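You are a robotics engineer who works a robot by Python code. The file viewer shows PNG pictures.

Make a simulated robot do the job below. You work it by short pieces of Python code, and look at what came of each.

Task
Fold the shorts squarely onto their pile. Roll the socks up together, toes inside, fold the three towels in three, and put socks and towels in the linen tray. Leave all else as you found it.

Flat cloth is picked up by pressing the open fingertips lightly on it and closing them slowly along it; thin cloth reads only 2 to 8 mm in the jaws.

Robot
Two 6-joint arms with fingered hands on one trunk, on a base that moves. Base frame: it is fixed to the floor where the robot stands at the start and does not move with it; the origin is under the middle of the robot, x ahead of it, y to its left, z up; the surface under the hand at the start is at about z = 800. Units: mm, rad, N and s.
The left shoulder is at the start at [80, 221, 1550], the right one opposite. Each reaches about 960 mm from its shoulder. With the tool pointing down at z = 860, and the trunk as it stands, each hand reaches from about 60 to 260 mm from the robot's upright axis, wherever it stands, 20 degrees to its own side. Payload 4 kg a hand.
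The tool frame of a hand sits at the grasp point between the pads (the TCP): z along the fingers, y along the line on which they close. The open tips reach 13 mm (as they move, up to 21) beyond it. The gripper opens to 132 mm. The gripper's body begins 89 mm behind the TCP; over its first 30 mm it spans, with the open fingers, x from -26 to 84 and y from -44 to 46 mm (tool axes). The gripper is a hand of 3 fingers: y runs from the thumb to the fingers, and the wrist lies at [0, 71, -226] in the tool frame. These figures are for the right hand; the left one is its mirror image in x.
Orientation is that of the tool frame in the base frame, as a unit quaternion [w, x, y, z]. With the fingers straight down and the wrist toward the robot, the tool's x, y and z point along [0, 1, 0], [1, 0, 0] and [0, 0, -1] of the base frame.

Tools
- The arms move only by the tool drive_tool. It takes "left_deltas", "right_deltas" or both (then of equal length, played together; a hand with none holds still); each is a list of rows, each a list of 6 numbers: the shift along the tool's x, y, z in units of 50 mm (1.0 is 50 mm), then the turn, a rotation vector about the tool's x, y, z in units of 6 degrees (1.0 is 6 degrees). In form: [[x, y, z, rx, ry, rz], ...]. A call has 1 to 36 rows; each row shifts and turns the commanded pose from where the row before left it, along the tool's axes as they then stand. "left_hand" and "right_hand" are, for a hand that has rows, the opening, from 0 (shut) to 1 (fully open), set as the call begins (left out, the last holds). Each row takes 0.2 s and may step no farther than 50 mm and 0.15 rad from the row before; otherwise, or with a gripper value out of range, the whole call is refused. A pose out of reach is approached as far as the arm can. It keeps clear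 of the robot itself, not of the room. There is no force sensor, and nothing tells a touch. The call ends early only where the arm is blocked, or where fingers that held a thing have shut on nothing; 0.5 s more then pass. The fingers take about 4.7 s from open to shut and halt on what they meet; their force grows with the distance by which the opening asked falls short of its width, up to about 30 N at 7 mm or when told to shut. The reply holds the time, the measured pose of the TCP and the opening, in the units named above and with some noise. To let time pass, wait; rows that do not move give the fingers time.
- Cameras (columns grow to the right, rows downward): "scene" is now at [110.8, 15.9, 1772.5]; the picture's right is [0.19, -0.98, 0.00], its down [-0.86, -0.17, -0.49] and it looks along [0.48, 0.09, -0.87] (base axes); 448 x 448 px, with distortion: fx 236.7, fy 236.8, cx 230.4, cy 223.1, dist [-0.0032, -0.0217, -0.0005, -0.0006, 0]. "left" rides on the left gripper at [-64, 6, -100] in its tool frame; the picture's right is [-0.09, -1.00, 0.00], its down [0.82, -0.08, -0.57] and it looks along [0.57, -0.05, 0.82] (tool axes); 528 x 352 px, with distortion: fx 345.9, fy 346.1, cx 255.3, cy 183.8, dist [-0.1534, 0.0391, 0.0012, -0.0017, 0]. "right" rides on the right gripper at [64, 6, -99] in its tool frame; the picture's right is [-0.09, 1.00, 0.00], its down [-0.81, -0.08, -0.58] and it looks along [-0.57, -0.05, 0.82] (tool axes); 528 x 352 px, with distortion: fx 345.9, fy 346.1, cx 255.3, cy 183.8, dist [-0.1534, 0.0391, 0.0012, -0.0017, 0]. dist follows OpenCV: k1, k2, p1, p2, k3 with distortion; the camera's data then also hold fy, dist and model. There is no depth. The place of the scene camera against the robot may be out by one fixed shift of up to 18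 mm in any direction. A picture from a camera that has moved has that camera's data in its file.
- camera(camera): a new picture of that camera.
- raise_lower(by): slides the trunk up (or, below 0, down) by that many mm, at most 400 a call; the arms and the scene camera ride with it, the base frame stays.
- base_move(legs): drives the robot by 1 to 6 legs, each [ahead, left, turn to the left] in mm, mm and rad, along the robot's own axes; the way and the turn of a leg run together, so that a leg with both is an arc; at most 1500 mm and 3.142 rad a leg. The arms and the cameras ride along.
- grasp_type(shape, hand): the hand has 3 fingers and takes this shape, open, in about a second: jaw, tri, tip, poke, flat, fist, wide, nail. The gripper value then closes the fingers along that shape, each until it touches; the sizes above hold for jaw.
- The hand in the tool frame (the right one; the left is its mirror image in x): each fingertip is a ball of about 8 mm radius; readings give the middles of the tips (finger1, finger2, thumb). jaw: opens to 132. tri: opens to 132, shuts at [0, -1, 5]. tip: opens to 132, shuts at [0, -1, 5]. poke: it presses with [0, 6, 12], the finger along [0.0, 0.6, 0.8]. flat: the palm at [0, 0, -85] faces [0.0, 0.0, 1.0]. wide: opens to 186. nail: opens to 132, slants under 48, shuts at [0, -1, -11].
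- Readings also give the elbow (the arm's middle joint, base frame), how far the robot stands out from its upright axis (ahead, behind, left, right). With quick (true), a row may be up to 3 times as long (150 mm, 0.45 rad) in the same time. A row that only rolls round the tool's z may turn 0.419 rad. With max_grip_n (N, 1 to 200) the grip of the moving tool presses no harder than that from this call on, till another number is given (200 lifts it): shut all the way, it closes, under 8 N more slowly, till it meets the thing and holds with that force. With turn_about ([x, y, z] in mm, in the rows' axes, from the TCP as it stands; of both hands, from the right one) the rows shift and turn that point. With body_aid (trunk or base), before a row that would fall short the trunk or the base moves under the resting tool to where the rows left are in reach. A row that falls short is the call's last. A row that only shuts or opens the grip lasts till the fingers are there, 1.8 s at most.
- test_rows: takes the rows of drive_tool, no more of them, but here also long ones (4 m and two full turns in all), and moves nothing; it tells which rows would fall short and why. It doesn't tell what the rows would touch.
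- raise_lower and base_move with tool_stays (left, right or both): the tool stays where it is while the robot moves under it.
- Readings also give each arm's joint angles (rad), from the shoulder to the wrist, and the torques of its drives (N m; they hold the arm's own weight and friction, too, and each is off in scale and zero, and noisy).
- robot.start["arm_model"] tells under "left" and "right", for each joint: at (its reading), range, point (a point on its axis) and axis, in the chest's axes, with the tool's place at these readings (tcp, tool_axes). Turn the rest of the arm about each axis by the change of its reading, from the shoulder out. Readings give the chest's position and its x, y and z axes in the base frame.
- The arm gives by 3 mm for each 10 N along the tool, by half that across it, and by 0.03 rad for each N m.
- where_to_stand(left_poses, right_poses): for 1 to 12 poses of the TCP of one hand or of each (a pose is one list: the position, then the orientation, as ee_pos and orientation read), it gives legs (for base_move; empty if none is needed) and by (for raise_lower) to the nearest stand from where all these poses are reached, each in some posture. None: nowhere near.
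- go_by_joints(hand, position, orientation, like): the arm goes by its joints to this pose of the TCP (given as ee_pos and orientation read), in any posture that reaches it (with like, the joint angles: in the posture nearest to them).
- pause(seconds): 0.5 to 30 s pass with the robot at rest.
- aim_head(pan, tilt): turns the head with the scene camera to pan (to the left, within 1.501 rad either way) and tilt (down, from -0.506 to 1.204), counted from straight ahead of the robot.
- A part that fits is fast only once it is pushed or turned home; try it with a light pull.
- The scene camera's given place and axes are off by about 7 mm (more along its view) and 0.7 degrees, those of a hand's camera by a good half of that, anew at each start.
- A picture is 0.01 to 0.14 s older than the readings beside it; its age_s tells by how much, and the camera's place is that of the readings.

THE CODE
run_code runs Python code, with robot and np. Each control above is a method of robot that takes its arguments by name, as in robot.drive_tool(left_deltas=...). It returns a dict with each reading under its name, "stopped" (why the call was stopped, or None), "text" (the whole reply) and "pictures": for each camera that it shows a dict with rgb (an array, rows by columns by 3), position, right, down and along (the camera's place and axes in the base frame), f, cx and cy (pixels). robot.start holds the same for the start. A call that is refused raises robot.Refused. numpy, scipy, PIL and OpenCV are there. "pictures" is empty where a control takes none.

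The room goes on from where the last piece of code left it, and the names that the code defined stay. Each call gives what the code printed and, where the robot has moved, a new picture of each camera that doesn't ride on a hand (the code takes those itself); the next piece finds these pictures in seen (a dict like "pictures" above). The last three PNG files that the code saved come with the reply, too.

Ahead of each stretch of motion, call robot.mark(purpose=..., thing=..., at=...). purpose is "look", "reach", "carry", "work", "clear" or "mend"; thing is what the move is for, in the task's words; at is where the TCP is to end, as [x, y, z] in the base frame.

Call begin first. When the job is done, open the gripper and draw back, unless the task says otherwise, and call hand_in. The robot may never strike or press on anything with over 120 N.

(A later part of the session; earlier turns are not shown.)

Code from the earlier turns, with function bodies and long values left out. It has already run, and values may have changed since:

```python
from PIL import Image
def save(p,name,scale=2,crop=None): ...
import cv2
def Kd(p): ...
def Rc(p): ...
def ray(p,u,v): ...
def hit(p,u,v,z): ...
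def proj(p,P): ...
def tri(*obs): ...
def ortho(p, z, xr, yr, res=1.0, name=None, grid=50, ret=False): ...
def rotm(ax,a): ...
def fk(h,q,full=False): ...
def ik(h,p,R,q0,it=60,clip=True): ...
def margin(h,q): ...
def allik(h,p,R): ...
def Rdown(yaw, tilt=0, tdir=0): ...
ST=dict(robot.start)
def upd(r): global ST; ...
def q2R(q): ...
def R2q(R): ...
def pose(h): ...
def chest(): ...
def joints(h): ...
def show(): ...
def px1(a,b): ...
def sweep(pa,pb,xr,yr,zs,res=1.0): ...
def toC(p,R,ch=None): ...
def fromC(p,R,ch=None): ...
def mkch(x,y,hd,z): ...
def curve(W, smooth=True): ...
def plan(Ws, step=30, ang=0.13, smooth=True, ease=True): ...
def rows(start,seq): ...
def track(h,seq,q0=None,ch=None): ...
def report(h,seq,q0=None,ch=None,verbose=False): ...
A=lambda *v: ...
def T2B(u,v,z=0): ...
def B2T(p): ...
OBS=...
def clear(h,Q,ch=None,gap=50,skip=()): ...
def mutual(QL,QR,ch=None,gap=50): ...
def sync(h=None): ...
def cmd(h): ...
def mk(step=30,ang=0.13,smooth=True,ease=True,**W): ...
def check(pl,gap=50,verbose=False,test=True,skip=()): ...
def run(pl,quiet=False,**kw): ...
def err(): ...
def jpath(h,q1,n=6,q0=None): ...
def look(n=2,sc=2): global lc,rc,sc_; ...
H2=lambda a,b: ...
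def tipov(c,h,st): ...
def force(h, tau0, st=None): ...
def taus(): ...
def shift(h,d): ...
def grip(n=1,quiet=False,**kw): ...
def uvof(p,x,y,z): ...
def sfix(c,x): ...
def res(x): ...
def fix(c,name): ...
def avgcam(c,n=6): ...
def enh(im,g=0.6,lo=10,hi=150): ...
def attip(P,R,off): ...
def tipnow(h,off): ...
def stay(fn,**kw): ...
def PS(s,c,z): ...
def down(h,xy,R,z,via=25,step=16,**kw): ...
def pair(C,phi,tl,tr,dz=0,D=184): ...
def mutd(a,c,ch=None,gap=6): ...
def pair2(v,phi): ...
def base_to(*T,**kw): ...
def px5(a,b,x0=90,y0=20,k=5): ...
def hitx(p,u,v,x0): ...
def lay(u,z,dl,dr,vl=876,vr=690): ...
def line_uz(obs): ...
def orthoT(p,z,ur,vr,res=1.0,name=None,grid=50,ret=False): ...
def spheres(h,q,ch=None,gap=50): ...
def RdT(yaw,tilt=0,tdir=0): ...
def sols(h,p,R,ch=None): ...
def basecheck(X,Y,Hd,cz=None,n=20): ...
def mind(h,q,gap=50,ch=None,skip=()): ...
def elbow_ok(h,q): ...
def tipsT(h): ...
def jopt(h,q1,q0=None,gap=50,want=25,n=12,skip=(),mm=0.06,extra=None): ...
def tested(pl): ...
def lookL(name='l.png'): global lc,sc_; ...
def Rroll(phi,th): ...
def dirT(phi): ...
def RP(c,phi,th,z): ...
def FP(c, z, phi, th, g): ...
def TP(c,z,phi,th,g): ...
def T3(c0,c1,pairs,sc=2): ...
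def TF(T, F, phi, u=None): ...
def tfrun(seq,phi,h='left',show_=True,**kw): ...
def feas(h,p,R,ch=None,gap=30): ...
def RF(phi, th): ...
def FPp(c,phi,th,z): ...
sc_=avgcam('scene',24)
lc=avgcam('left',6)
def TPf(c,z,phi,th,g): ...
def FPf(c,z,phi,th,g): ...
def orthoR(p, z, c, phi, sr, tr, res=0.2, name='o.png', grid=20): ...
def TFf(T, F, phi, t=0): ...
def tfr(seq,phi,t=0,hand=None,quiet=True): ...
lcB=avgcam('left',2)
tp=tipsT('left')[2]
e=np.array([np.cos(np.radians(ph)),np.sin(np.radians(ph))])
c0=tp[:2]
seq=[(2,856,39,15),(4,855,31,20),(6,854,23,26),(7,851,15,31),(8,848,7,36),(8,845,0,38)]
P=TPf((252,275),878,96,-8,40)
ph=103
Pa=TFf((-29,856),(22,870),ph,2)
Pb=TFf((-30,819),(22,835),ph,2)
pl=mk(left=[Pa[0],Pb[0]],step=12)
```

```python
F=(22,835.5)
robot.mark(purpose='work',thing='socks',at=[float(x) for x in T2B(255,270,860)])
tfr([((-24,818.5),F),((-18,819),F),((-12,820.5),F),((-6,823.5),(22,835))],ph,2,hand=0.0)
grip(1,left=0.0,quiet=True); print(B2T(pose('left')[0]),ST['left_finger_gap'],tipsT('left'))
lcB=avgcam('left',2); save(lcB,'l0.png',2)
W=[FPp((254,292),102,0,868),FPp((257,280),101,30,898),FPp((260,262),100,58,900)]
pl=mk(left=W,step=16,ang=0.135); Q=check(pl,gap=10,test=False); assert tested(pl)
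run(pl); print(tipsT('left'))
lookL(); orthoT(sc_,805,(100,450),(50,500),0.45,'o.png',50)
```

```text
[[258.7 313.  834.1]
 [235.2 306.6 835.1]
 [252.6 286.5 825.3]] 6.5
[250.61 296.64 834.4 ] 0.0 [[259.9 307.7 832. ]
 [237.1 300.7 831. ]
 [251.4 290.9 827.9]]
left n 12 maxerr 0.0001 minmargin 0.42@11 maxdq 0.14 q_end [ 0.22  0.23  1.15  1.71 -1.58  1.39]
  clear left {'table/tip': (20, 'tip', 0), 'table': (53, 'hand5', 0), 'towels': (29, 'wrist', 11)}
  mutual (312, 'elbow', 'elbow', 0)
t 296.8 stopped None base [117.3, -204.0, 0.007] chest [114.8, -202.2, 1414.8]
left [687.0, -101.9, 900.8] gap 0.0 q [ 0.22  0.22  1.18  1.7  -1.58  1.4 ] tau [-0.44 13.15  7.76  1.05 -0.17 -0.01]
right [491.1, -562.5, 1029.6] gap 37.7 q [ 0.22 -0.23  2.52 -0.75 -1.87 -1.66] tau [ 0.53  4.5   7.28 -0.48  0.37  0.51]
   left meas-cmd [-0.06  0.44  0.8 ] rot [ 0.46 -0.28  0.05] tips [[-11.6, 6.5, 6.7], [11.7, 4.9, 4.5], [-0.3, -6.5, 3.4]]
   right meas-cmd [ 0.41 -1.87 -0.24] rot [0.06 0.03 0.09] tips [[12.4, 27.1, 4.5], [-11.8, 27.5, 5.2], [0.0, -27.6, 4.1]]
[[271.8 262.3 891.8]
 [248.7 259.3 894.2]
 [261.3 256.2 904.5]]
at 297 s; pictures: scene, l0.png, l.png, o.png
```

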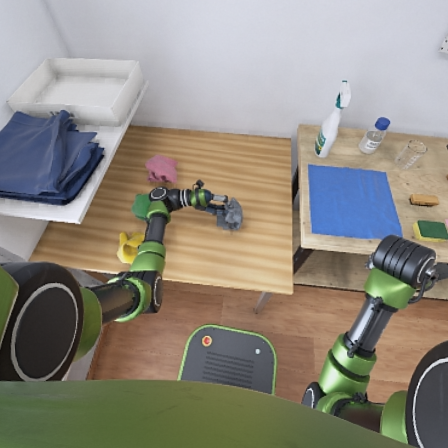

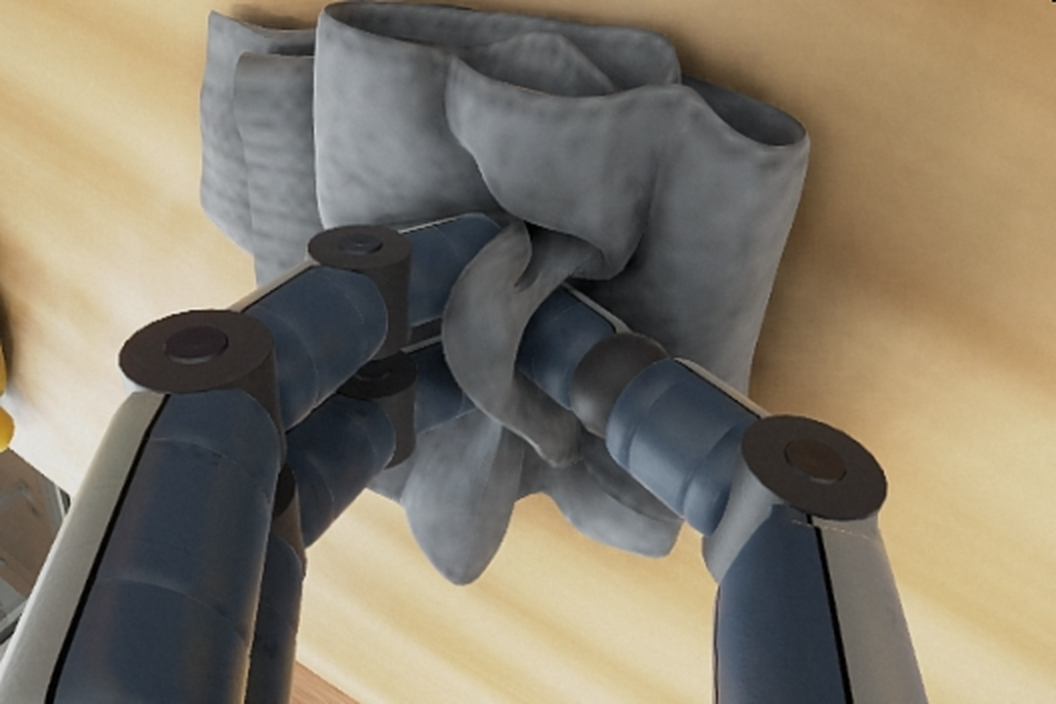

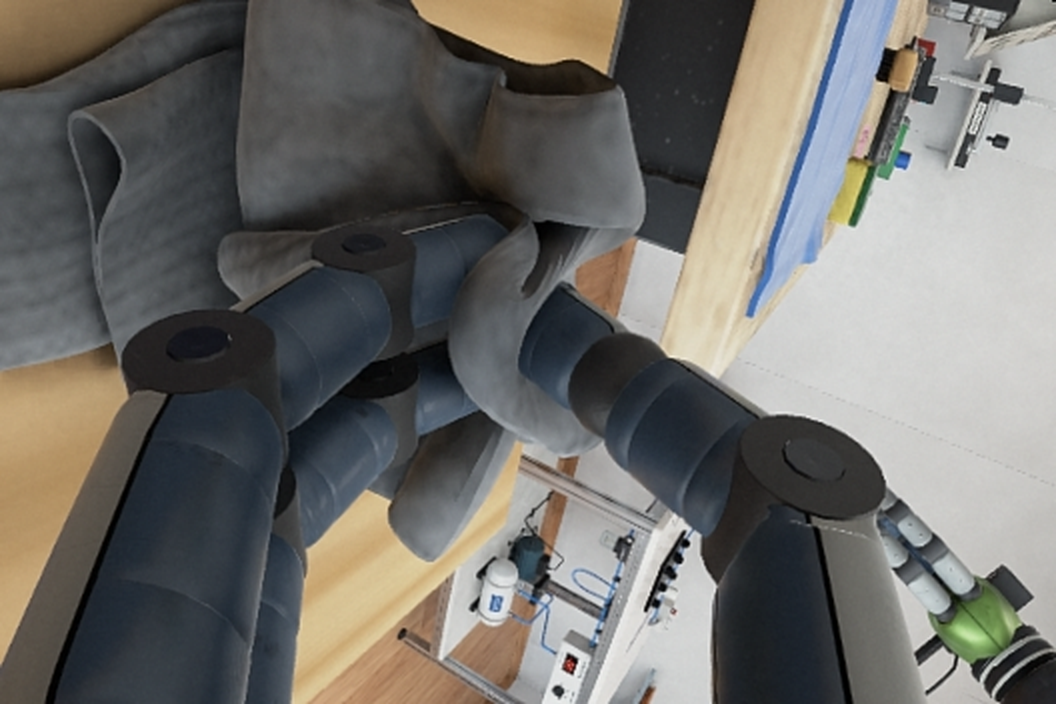

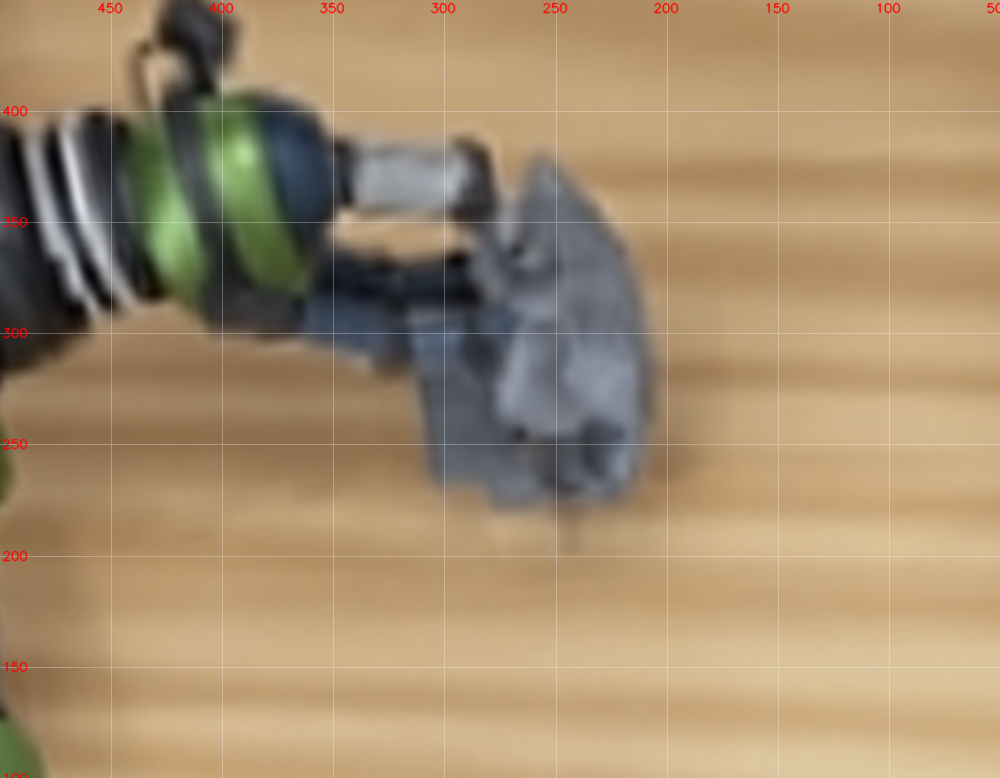

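```python
W=[FPp((260,262),100,58,876),FPp((257,280),100,55,858)]
pl=mk(left=W,step=12); Q=check(pl,gap=10,test=False)
run(pl,quiet=True); print(tipsT('left'))
lookL(); orthoT(sc_,805,(150,400),(150,400),0.3,'o.png',50)
```

```text
left n 6 maxerr 0.0001 minmargin 0.39@5 maxdq 0.05 q_end [ 0.25  0.27  1.01  1.65 -1.61  1.28]
  clear left {'table/tip': (34, 'tip', 5), 'table': (37, 'hand3', 5), 'towels': (-4, 'wrist', 5)}
  mutual (322, 'upper', 'upper', 5)
[[268.6 280.3 849.7]
 [245.5 277.  852.1]
 [258.2 273.5 862.2]]
at 298 s; pictures: scene, l.png, o.png
```

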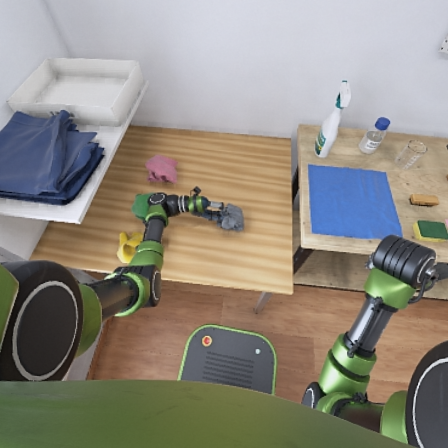

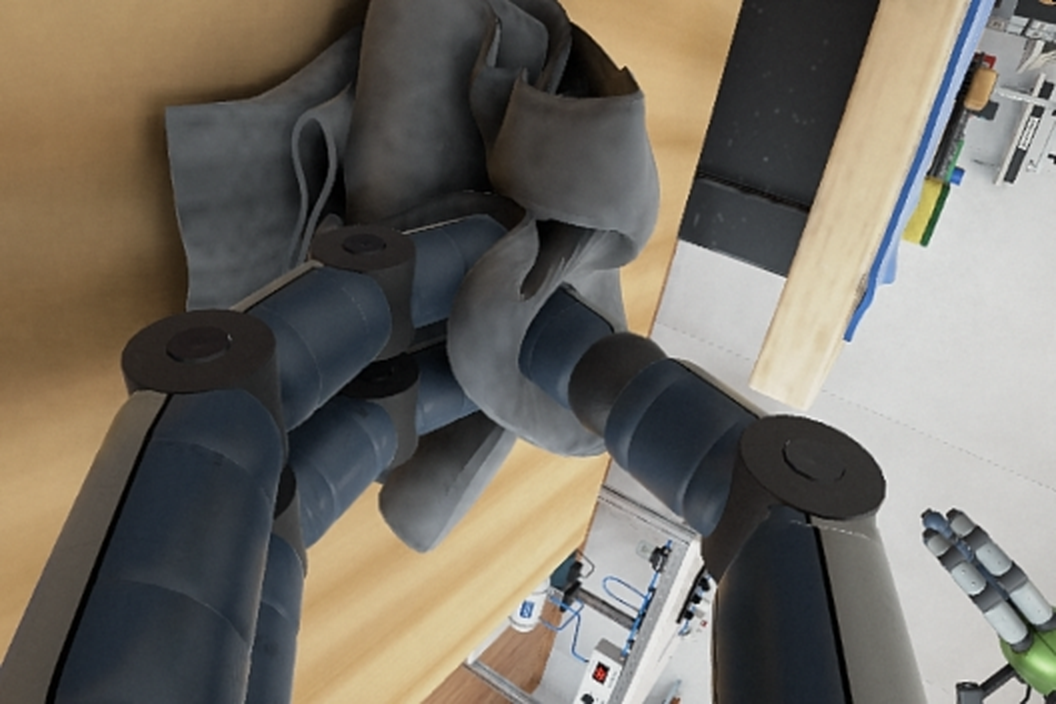

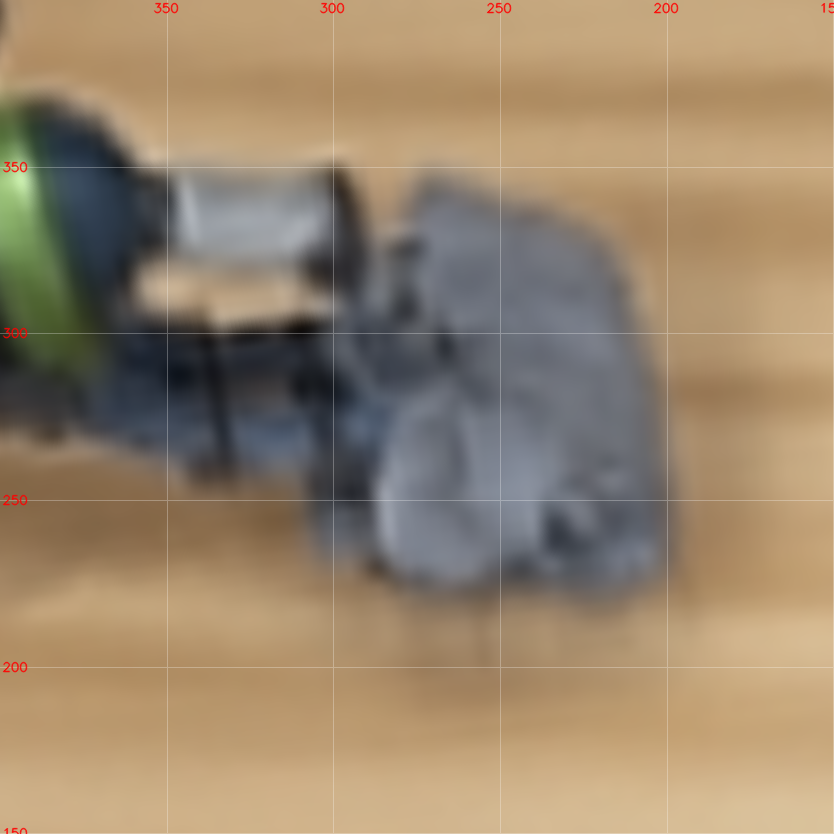

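```python
pl=mk(left=[FPp((253,304),100,46,847)],step=9); run(pl,quiet=True)
lcB=avgcam('left',2); save(lcB,'l0.png',2)
grip(1,left=0.2,quiet=True)
pl=mk(left=[FPp((250,322),100,38,868),FPp((252,318),100,15,915)],step=16); check(pl,gap=28,test=False)
robot.mark(purpose='clear',thing='socks',at=[float(x) for x in pl['left'][-1][0]])
run(pl)
lookL(); orthoT(sc_,805,(150,400),(150,400),0.3,'o.png',50)
```

```text
left n 7 maxerr 0.0001 minmargin 0.37@6 maxdq 0.11 q_end [ 0.12  0.22  1.63  0.95 -1.64  1.86]
  clear left {'table/tip': (21, 'tip', 0), 'table': (38, 'hand4', 0), 'towels': (16, 'wrist', 0)}
  mutual (322, 'upper', 'upper', 6)
t 304.9 stopped None base [117.3, -204.0, 0.007] chest [114.8, -202.4, 1414.8]
left [675.1, -47.6, 915.0] gap 27.5 q [ 0.12  0.21  1.65  0.95 -1.64  1.87] tau [-0.68 13.73  8.31  0.61  0.19  0.03]
right [491.2, -562.6, 1029.5] gap 37.7 q [ 0.22 -0.23  2.52 -0.75 -1.87 -1.66] tau [ 0.56  4.77  6.89 -0.41  0.34  0.47]
   left meas-cmd [-0.27 -0.6   0.  ] rot [ 0.34 -0.24 -0.1 ] tips [[-12.8, 21.7, 5.0], [12.1, 20.9, 4.4], [0.2, -21.5, 4.0]]
   right meas-cmd [ 0.51 -1.81 -0.31] rot [0.05 0.03 0.09] tips [[12.4, 27.1, 4.5], [-11.8, 27.5, 5.2], [0.0, -27.6, 4.1]]
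at 305 s; pictures: scene, l0.png, l.png, o.png
```

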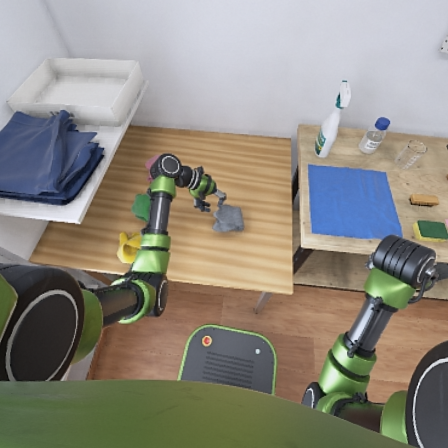

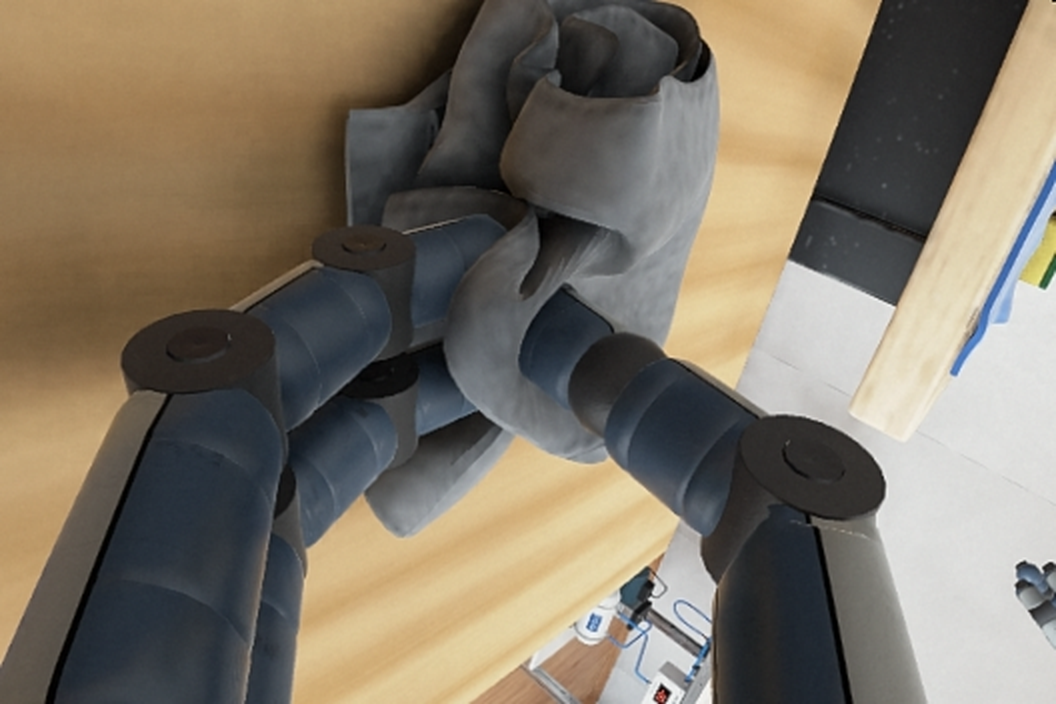

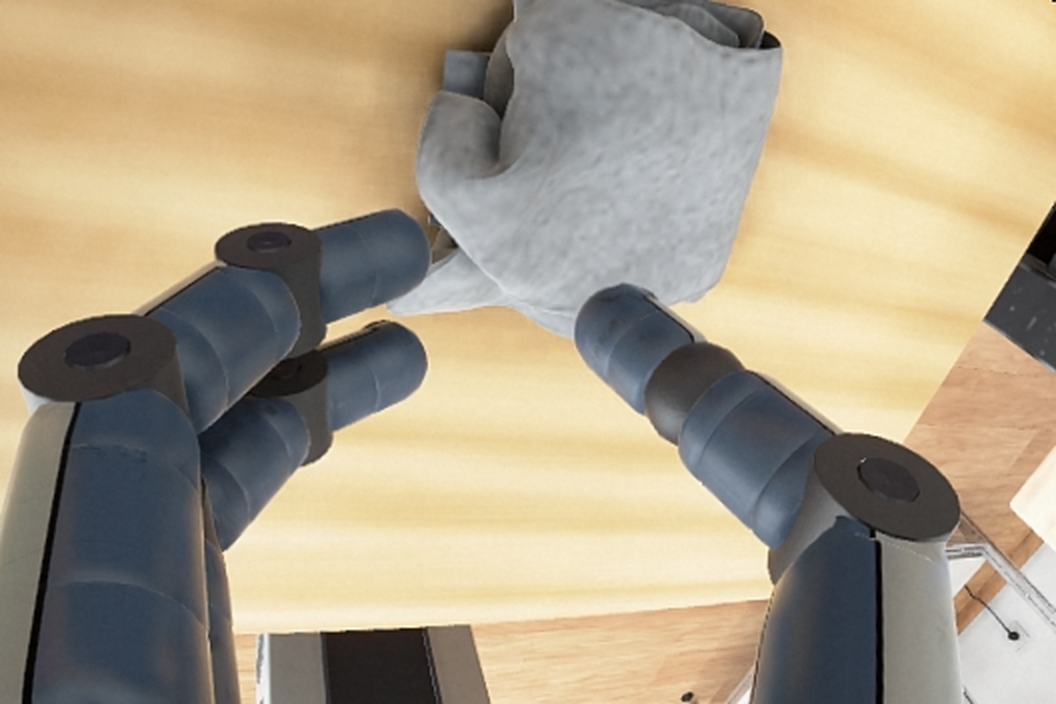

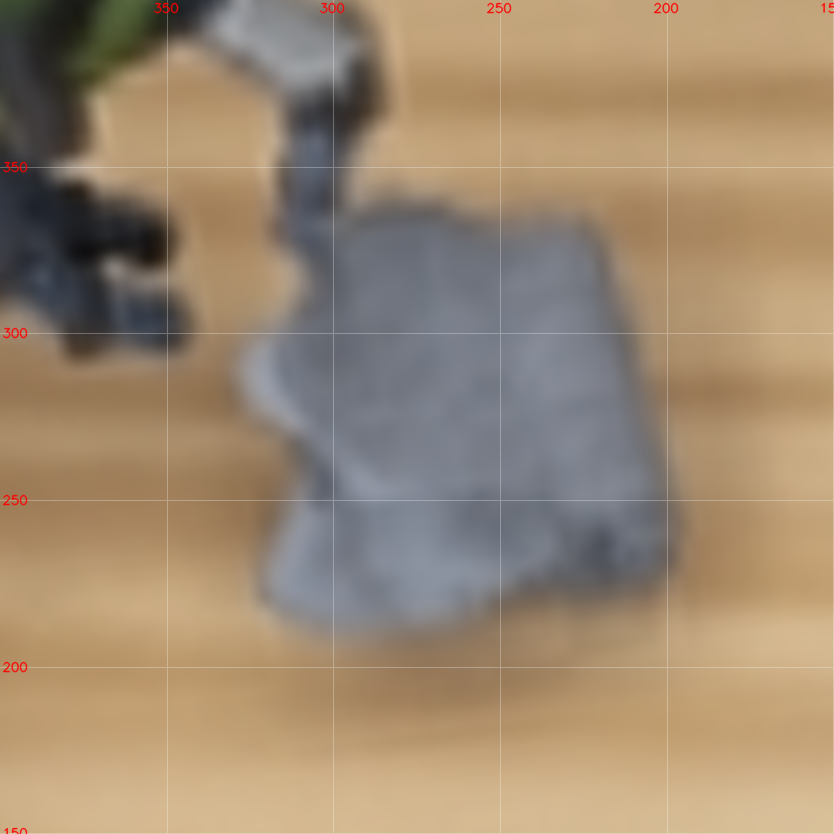

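```python
import time
for dx in(0,50,75):
    ch=mkch(114.8+dx,-202.4,0.4,1415)
    print(dx,[(u,feas('left',T2B(u,300,880),RF(100,15),ch)) for u in(380,420,450)])
```

```text
0 [(380, (0.59, 59, array([ 0.08,  0.61,  0.93,  0.96, -1.42,  1.63]))), (420, (0.52, 59, array([ 0.07,  0.81,  0.56,  0.99, -1.33,  1.49]))), (450, None)]
50 [(380, (0.51, 59, array([ 0.08,  0.43,  1.21,  0.95, -1.49,  1.72]))), (420, (0.57, 59, array([ 0.08,  0.57,  0.99,  0.96, -1.44,  1.65]))), (450, (0.62, 59, array([ 0.08,  0.69,  0.77,  0.97, -1.39,  1.57])))]
75 [(380, (0.49, 59, array([ 0.09,  0.36,  1.33,  0.95, -1.52,  1.75]))), (420, (0.53, 59, array([ 0.09,  0.48,  1.14,  0.95, -1.48,  1.7 ]))), (450, (0.57, 59, array([ 0.08,  0.59,  0.96,  0.96, -1.44,  1.64])))]
at 305 s; pictures: none, as the robot has not moved
```

```python
pl=mk(left=[FPp((340,305),98,14,912),FPp((418,285),96,14,875)],step=28); check(pl,gap=100,test=False); assert tested(pl)
robot.mark(purpose='look',thing='socks',at=[float(x) for x in pl['left'][-1][0]])
run(pl,left_hand=0.6,quiet=True)
lc=avgcam('left',8); sc_=avgcam('scene',10)
x,y=proj(lc,T2B(300,258,828))[0]; print(x,y)
im=np.asarray(lc['rgb']).astype(np.float32); x0,y0=int(max(x-110,0)),int(max(y-75,0)); im=im[y0:y0+170,x0:x0+220]
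Image.fromarray(np.clip(255*(cv2.resize(im,None,fx=5,fy=5,interpolation=cv2.INTER_CUBIC).clip(0,255)/200)**0.7,0,255).astype(np.uint8)[::-1,::-1]).save('l0.png')
save(lc,'l.png',2)
```

```text
left n 8 maxerr 0.0001 minmargin 0.38@0 maxdq 0.26 q_end [ 0.05  0.88  0.41  0.98 -1.32  1.41]
  clear left {'table/tip': (46, 'tip', 7)}
  mutual (322, 'upper', 'upper', 7)
236.3425976357394 279.299928119449
at 308 s; pictures: scene, l0.png, l.png
```

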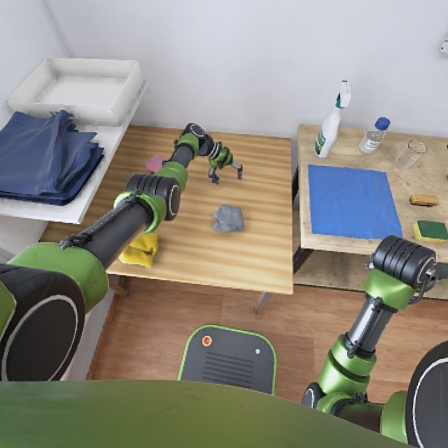

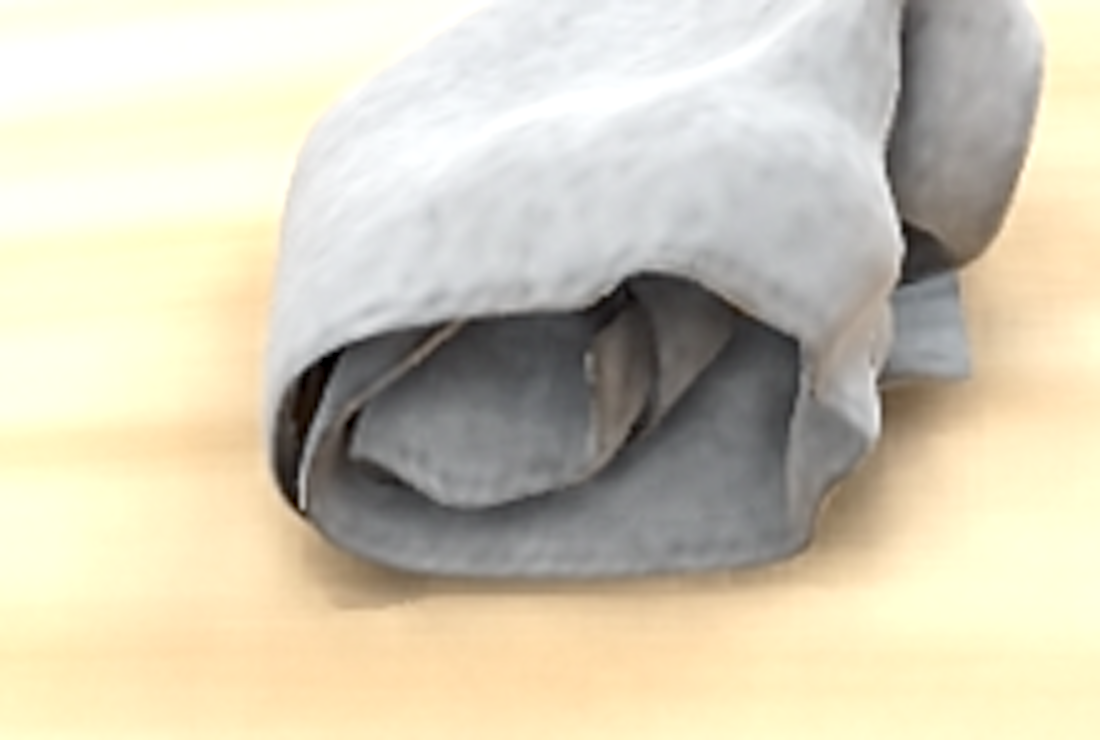

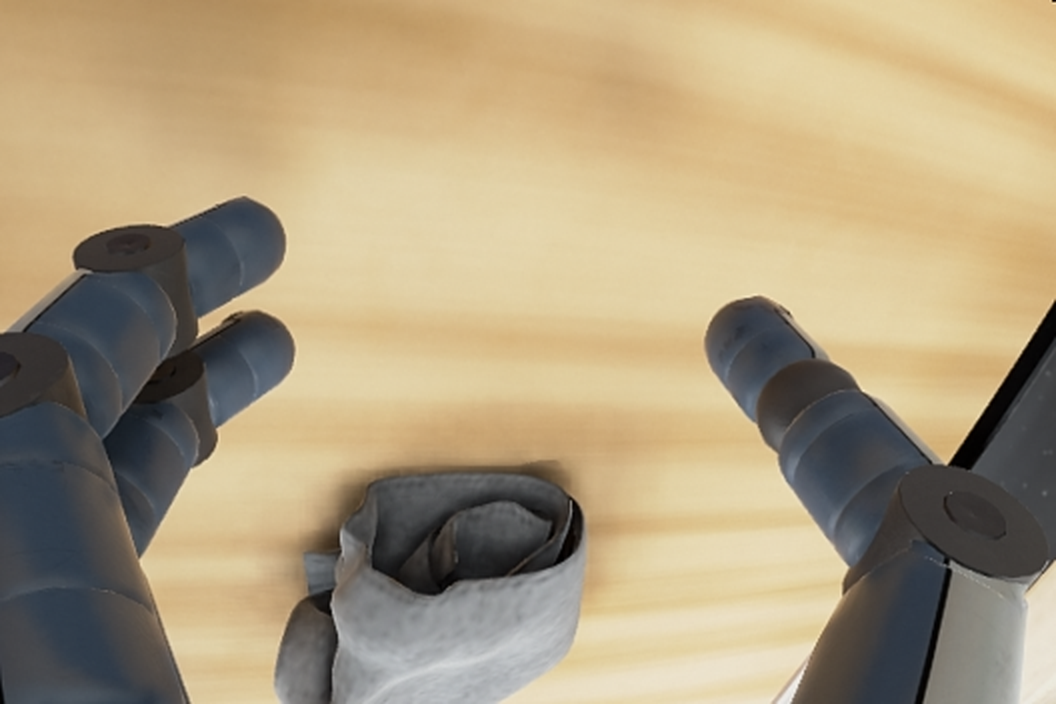

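```python
P=FPp((262,260),104,-4,885)
pl=mk(left=[FPp((340,272),100,5,905),P],step=28); check(pl,gap=120,test=False); assert tested(pl)
robot.mark(purpose='reach',thing='socks',at=[float(x) for x in P[0]])
run(pl,left_hand=0.92,quiet=True); print(tipsT('left'))
lookL(); orthoR(lc,825,(262,260),104,(-90,90),(-80,70))
```

```text
left n 8 maxerr 0.0002 minmargin 0.48@5 maxdq 0.26 q_end [-0.15  0.29  1.53  0.56 -1.52  2.08]
  clear left {'table/tip': (52, 'tip', 0)}
  mutual (316, 'upper', 'upper', 7)
[[255.7 329.7 884.3]
 [233.  323.9 885.1]
 [277.8 192.6 876.3]]
at 310 s; pictures: scene, l.png, o.png
```

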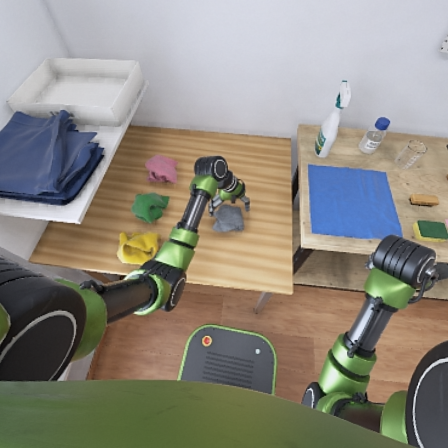

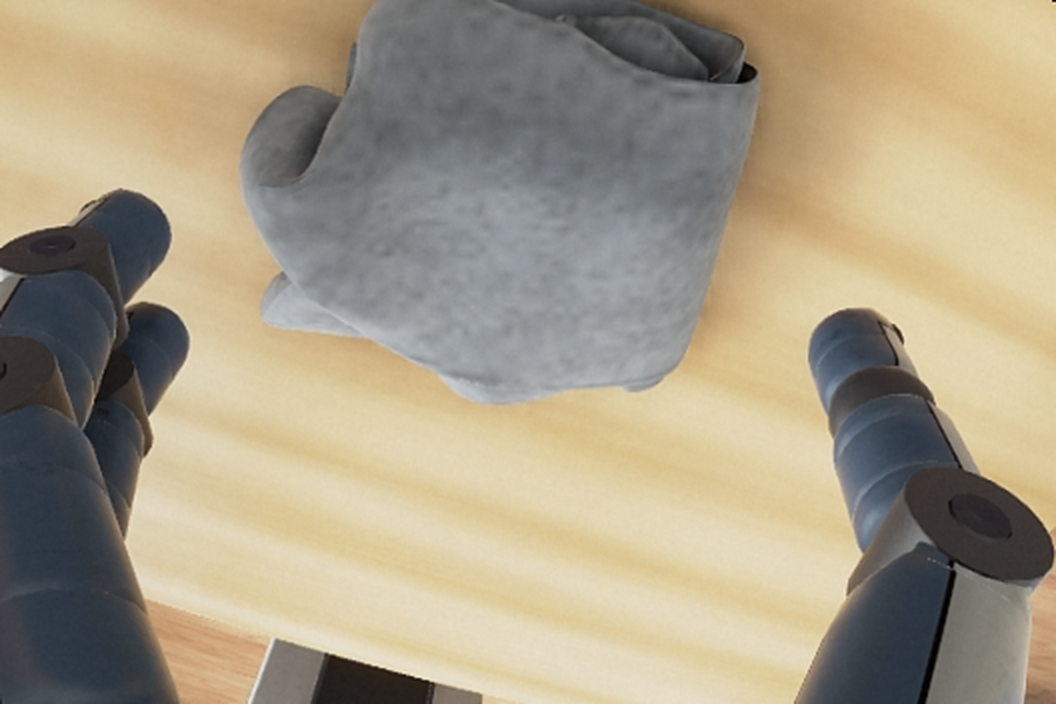

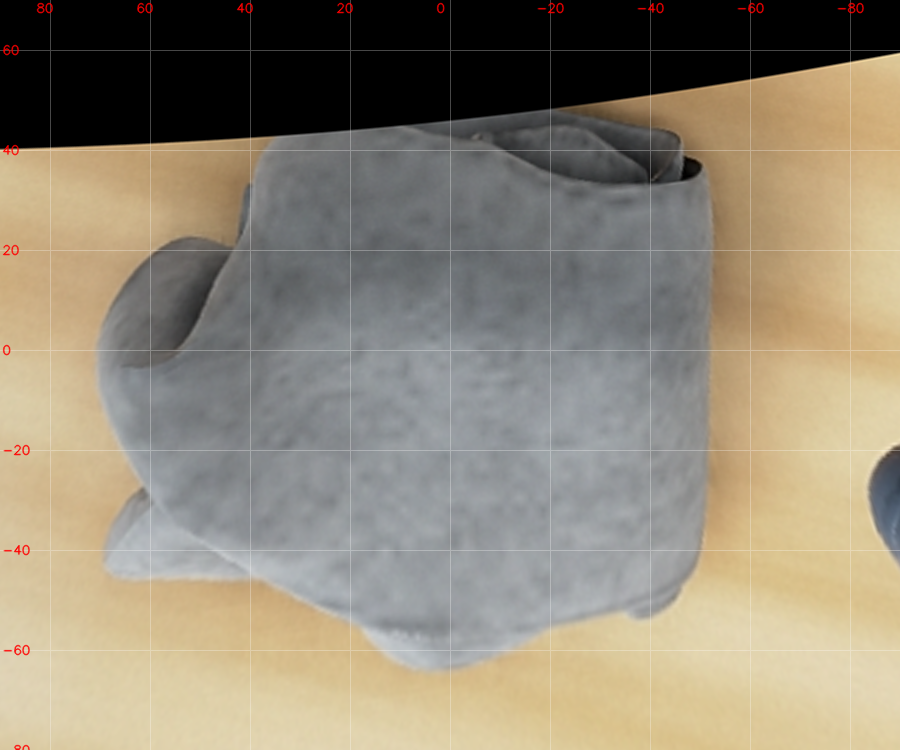

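```python
ORG=(262,260); ph=104
Pb=TFf((-66,812),(71,826),ph,0); Pc=TFf((-41,812),(3,826),ph,0); print(Pb[1:],Pc[1:])
pl=mk(left=[Pb[0]],step=16); check(pl,gap=120,test=False); run(pl,quiet=True); print(tipsT('left'))
robot.mark(purpose='work',thing='socks',at=[float(x) for x in Pc[0][0]])
n=16; seq=[((-66+25*k/n,812),(71-68*k/n,826)) for k in range(1,n+1)]
tfr(seq,ph,0)
lookL()
```

```text
(np.float64(0.9144959898148544), np.float64(-6.250832338338752)) (np.float64(0.22101201153379382), np.float64(-18.890808115727285))
left n 5 maxerr 0.0000 minmargin 0.50@0 maxdq 0.05 q_end [-0.16  0.3   1.35  0.53 -1.38  2.01]
  clear left {'table/tip': (1, 'tip', 4), 'table': (46, 'hand5', 4)}
  mutual (315, 'elbow', 'elbow', 3)
[[255.4 332.  825.2]
 [232.7 326.3 826. ]
 [276.9 195.3 811.9]]
[[272.6 264.6 824.9]
 [250.5 256.9 823.7]
 [270.1 224.5 813.8]] 20.1
at 316 s; pictures: scene, l.png
```

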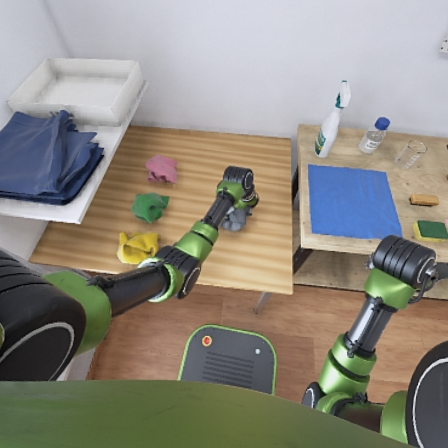

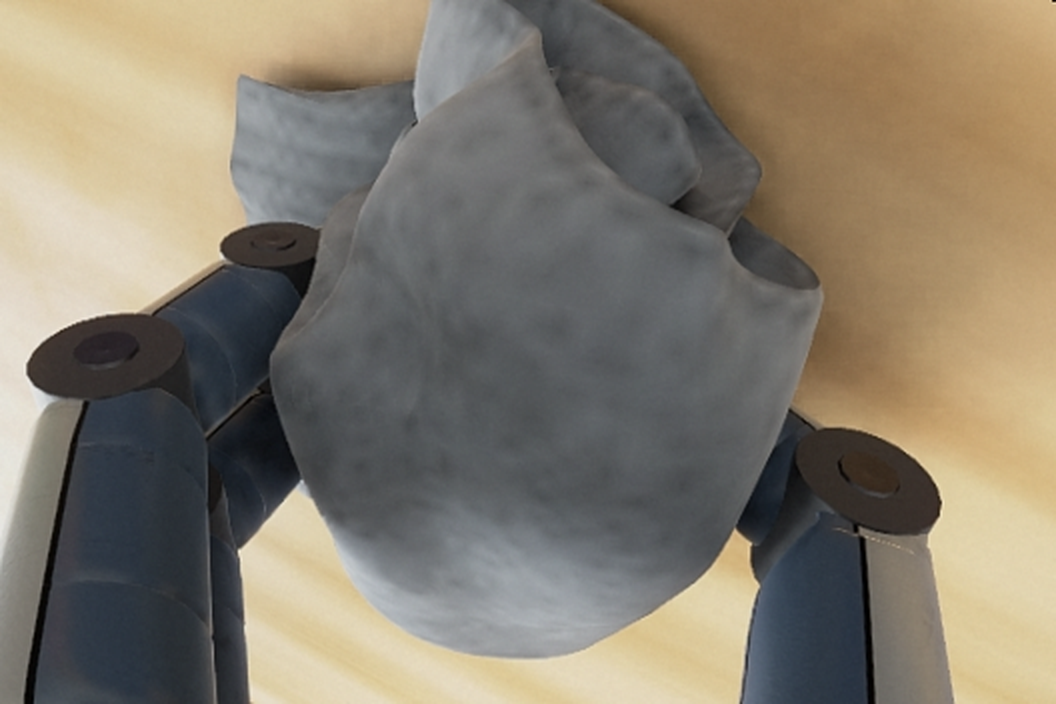

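```python
robot.mark(purpose='carry',thing='socks',at=[float(x) for x in T2B(465,285,838)])
pl=mk(left=[FPp((268,238),105,-8,870),FPp((330,240),112,22,935)],step=24); check(pl,gap=25,test=False)
run(pl,quiet=True)
lc=avgcam('left',2); save(lc,'l0.png',2)
basecheck(200-2.5,-125+1.6,0.4)
```

```text
left n 8 maxerr 0.0000 minmargin 0.55@2 maxdq 0.11 q_end [-0.01  0.34  1.47  0.97 -1.3   2.01]
  clear left {'table/tip': (14, 'tip', 0), 'table': (51, 'hand5', 0)}
  mutual (307, 'elbow', 'fore', 0)
left {'shelf': (58, 'elbow', np.float64(1.0))}
right {}
at 319 s; pictures: scene, l0.png
```

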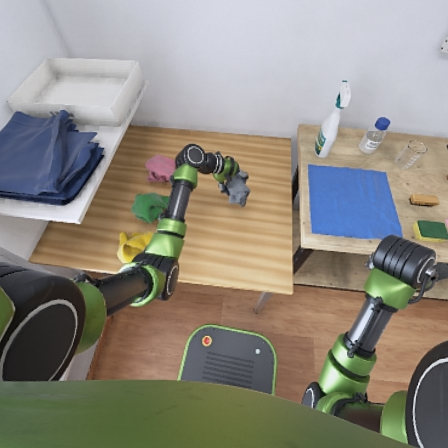

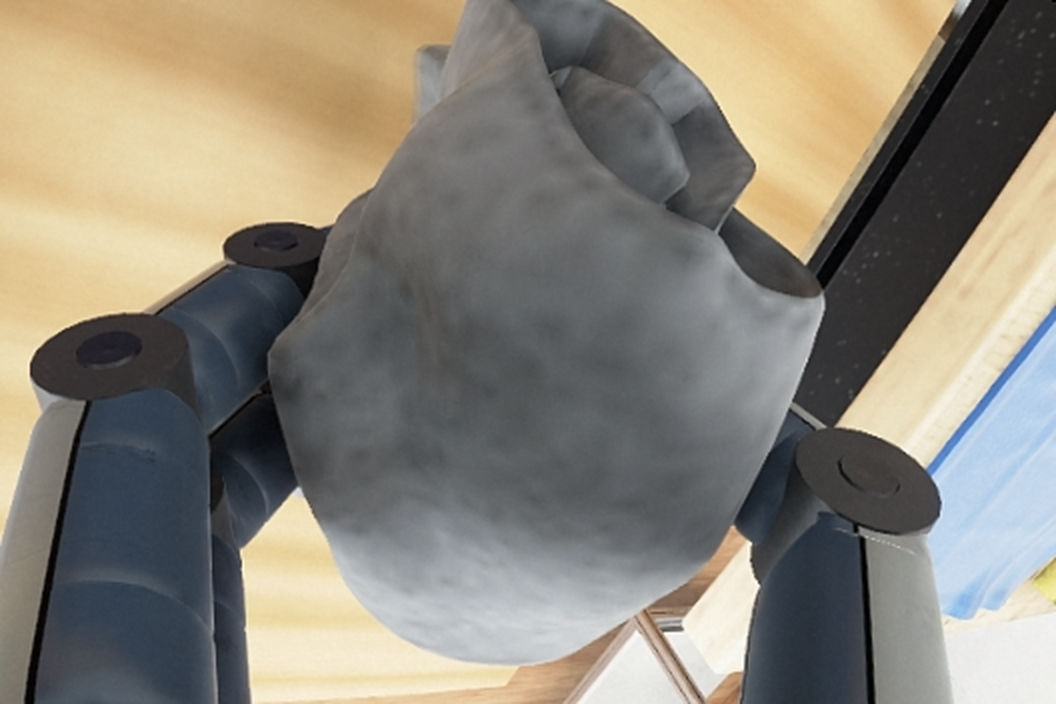

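```python
base_to((200,-125,0.4)); show()
print(B2T(pose('left')[0]))
W=[FPp((424,306),116,30,892),FPp((446,266),118,38,862),FPp((462,238),118,44,836)]
pl=mk(left=W,step=18); check(pl,gap=25,test=False); assert tested(pl)
run(pl); print(tipsT('left'))
lookL(); orthoT(sc_,805,(300,600),(130,430),0.35,'o.png',50)
```

```text
t 324.2 stopped None base [195.4, -126.0, 0.005] chest [196.8, -124.1, 1414.8]
left [839.7, -41.3, 935.0] gap 19.7 q [-0.02  0.33  1.49  0.96 -1.3   2.02] tau [-0.05 16.46  8.21  0.76  0.46 -0.05]
right [573.0, -484.0, 1029.4] gap 37.7 q [ 0.22 -0.24  2.52 -0.75 -1.87 -1.66] tau [ 0.18  5.04  6.96 -0.43  0.36  0.52]
[416.35 312.79 935.  ]
left n 9 maxerr 0.0001 minmargin 0.74@0 maxdq 0.14 q_end [-0.07  0.45  0.8   1.68 -0.95  1.25]
  clear left {'table/tip': (8, 'tip', 8), 'table': (25, 'hand4', 8), 'shelf': (58, 'elbow', 0)}
  mutual (320, 'upper', 'upper', 8)
t 327.3 stopped None base [195.4, -126.0, 0.005] chest [196.9, -124.2, 1414.8]
left [890.5, -112.9, 835.6] gap 19.7 q [-0.07  0.43  0.83  1.66 -0.94  1.26] tau [-0.74 17.77  7.64  0.83 -0.19 -0.05]
right [573.1, -484.1, 1029.4] gap 37.7 q [ 0.22 -0.24  2.52 -0.75 -1.87 -1.66] tau [ 0.7   4.58  7.28 -0.41  0.45  0.52]
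   left meas-cmd [ 0.29  0.   -0.4 ] rot [ 0.32 -0.19  0.36] tips [[-12.2, 19.6, 6.1], [11.8, 19.1, 6.3], [0.7, -18.3, 3.9]]
   right meas-cmd [ 0.18 -1.88 -0.18] rot [ 0.15 -0.01  0.07] tips [[12.4, 27.1, 4.5], [-11.8, 27.5, 5.2], [0.0, -27.6, 4.1]]
[[468.4 252.6 817.7]
 [447.5 240.7 817.8]
 [469.2 223.6 845.5]]
at 328 s; pictures: scene, l.png, o.png
```

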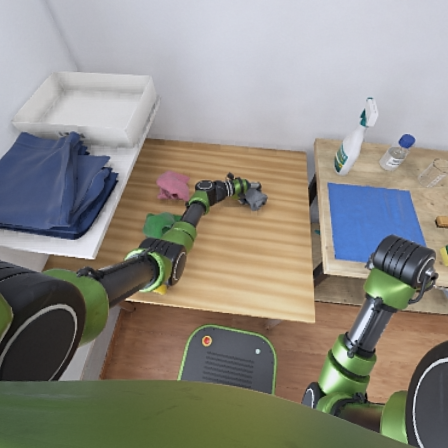

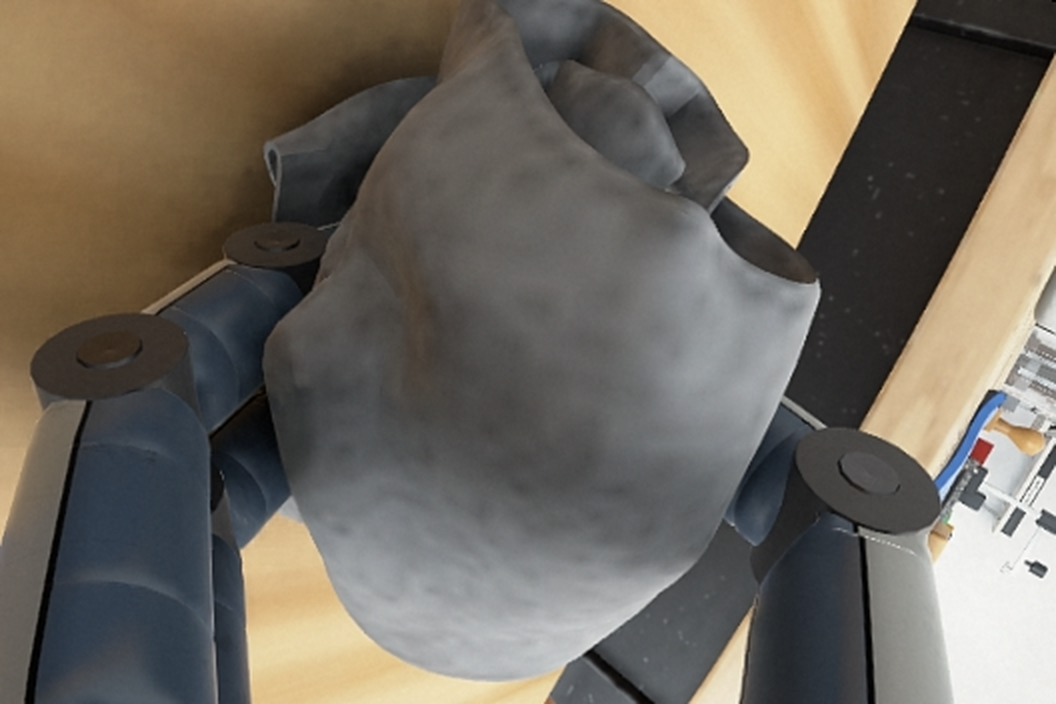

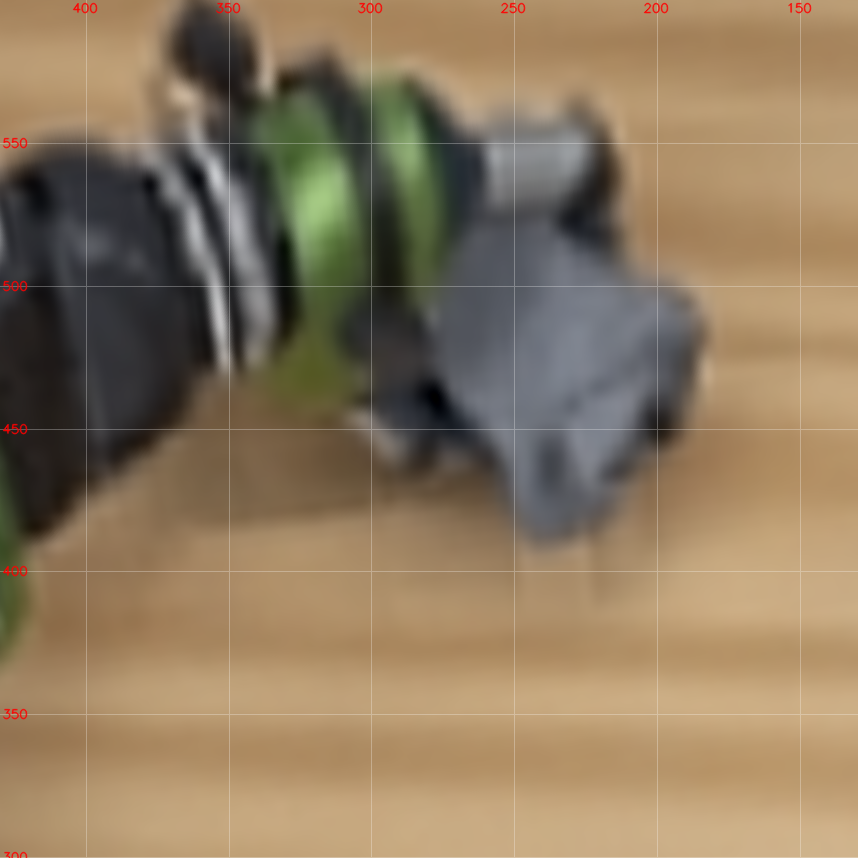

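```python
ORG=(469.2,223.6); ph=118
n=13; seq=[((1.3*k,845.5+0.3*k),(31+ (118-31)*k/n,818+0.2*k)) for k in range(1,n+1)]
Ps=[TFf(T,F,ph,0) for T,F in seq]; print([round(p[2]) for p in Ps],Ps[-1][1])
pl={'left':[p[0] for p in Ps]}; check(pl,gap=60,test=False); assert tested(pl)
robot.mark(purpose='clear',thing='socks',at=[float(x) for x in Ps[-1][0][0]])
run(pl,left_hand=float(Ps[-1][1]),quiet=True); print(tipsT('left'))
lookL()
```

```text
[36, 32, 29, 27, 25, 23, 22, 20, 19, 18, 17, 16, 15] 0.6675914537681048
left n 13 maxerr 0.0000 minmargin 0.88@0 maxdq 0.11 q_end [-0.11  0.41  1.13  0.87 -1.02  1.96]
  clear left {'table/tip': (-1, 'tip', 0), 'table': (28, 'hand4', 0)}
  mutual (318, 'upper', 'upper', 12)
[[423.9 334.3 820.4]
 [403.3 322.8 819.4]
 [460.8 239.1 848. ]]
at 331 s; pictures: scene, l.png
```

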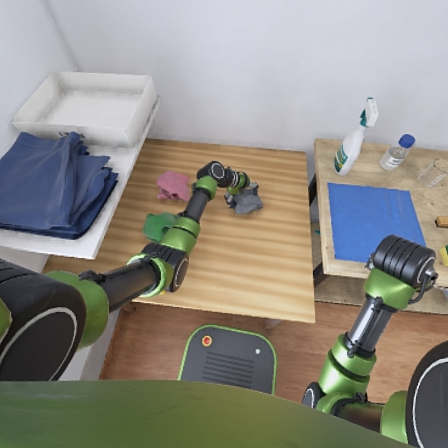

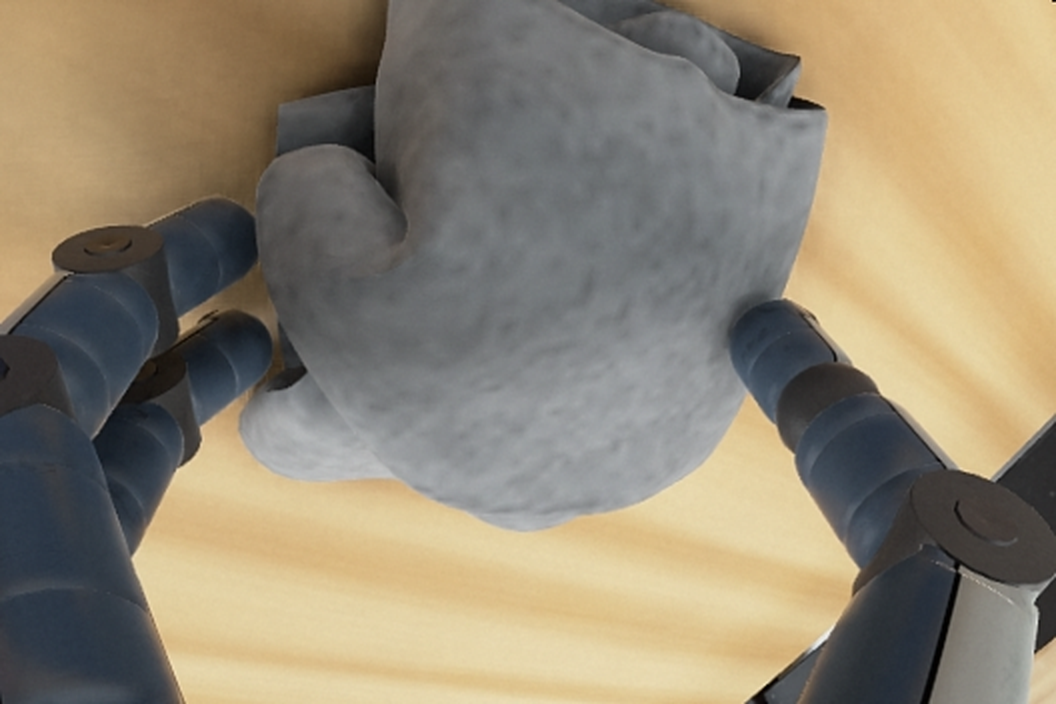

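```python
OBS['socks']=((385,210,800),(505,335,865))
W=[FPp((436,285),116,12,900),FPp((400,380),103,-10,945),FPp((365,470),92,-35,935)]
pl=mk(left=W,step=30); check(pl,gap=70,test=False,skip=('socks',)); assert tested(pl)
robot.mark(purpose='reach',thing='towels',at=[float(x) for x in pl['left'][-1][0]])
run({'left':pl['left'][:3]},quiet=True); run({'left':pl['left'][3:]},left_hand=0.45)
lc=avgcam('left',6); sc_=avgcam('scene',12); save(lc,'l.png',2); orthoT(sc_,815,(0,650),(150,750),0.6,'o.png',50)
```

```text
left n 11 maxerr 0.0000 minmargin 0.12@10 maxdq 0.14 q_end [-0.11  0.4   1.51  0.09 -1.89  1.81]
  clear left {'table/tip': (28, 'tip', 0)}
  mutual (317, 'upper', 'upper', 2)
t 333.9 stopped None base [195.4, -126.0, 0.005] chest [196.7, -124.1, 1414.8]
left [777.2, 111.7, 936.1] gap 59.5 q [-0.12  0.39  1.53  0.09 -1.89  1.81] tau [-0.72 15.93  7.86 -0.13  0.04 -0.04]
right [573.0, -484.0, 1029.5] gap 37.7 q [ 0.22 -0.23  2.52 -0.75 -1.87 -1.66] tau [ 0.58  5.32  6.72 -0.45  0.36  0.49]
   left meas-cmd [-0.85 -0.46  1.1 ] rot [ 0.11 -0.3   0.12] tips [[-12.4, 37.9, 6.0], [12.1, 37.1, 5.2], [-0.1, -38.2, 3.4]]
   right meas-cmd [ 0.2  -1.85 -0.19] rot [0.15 0.   0.07] tips [[12.4, 27.1, 4.5], [-11.8, 27.5, 5.2], [0.0, -27.6, 4.1]]
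at 334 s; pictures: scene, l.png, o.png
```

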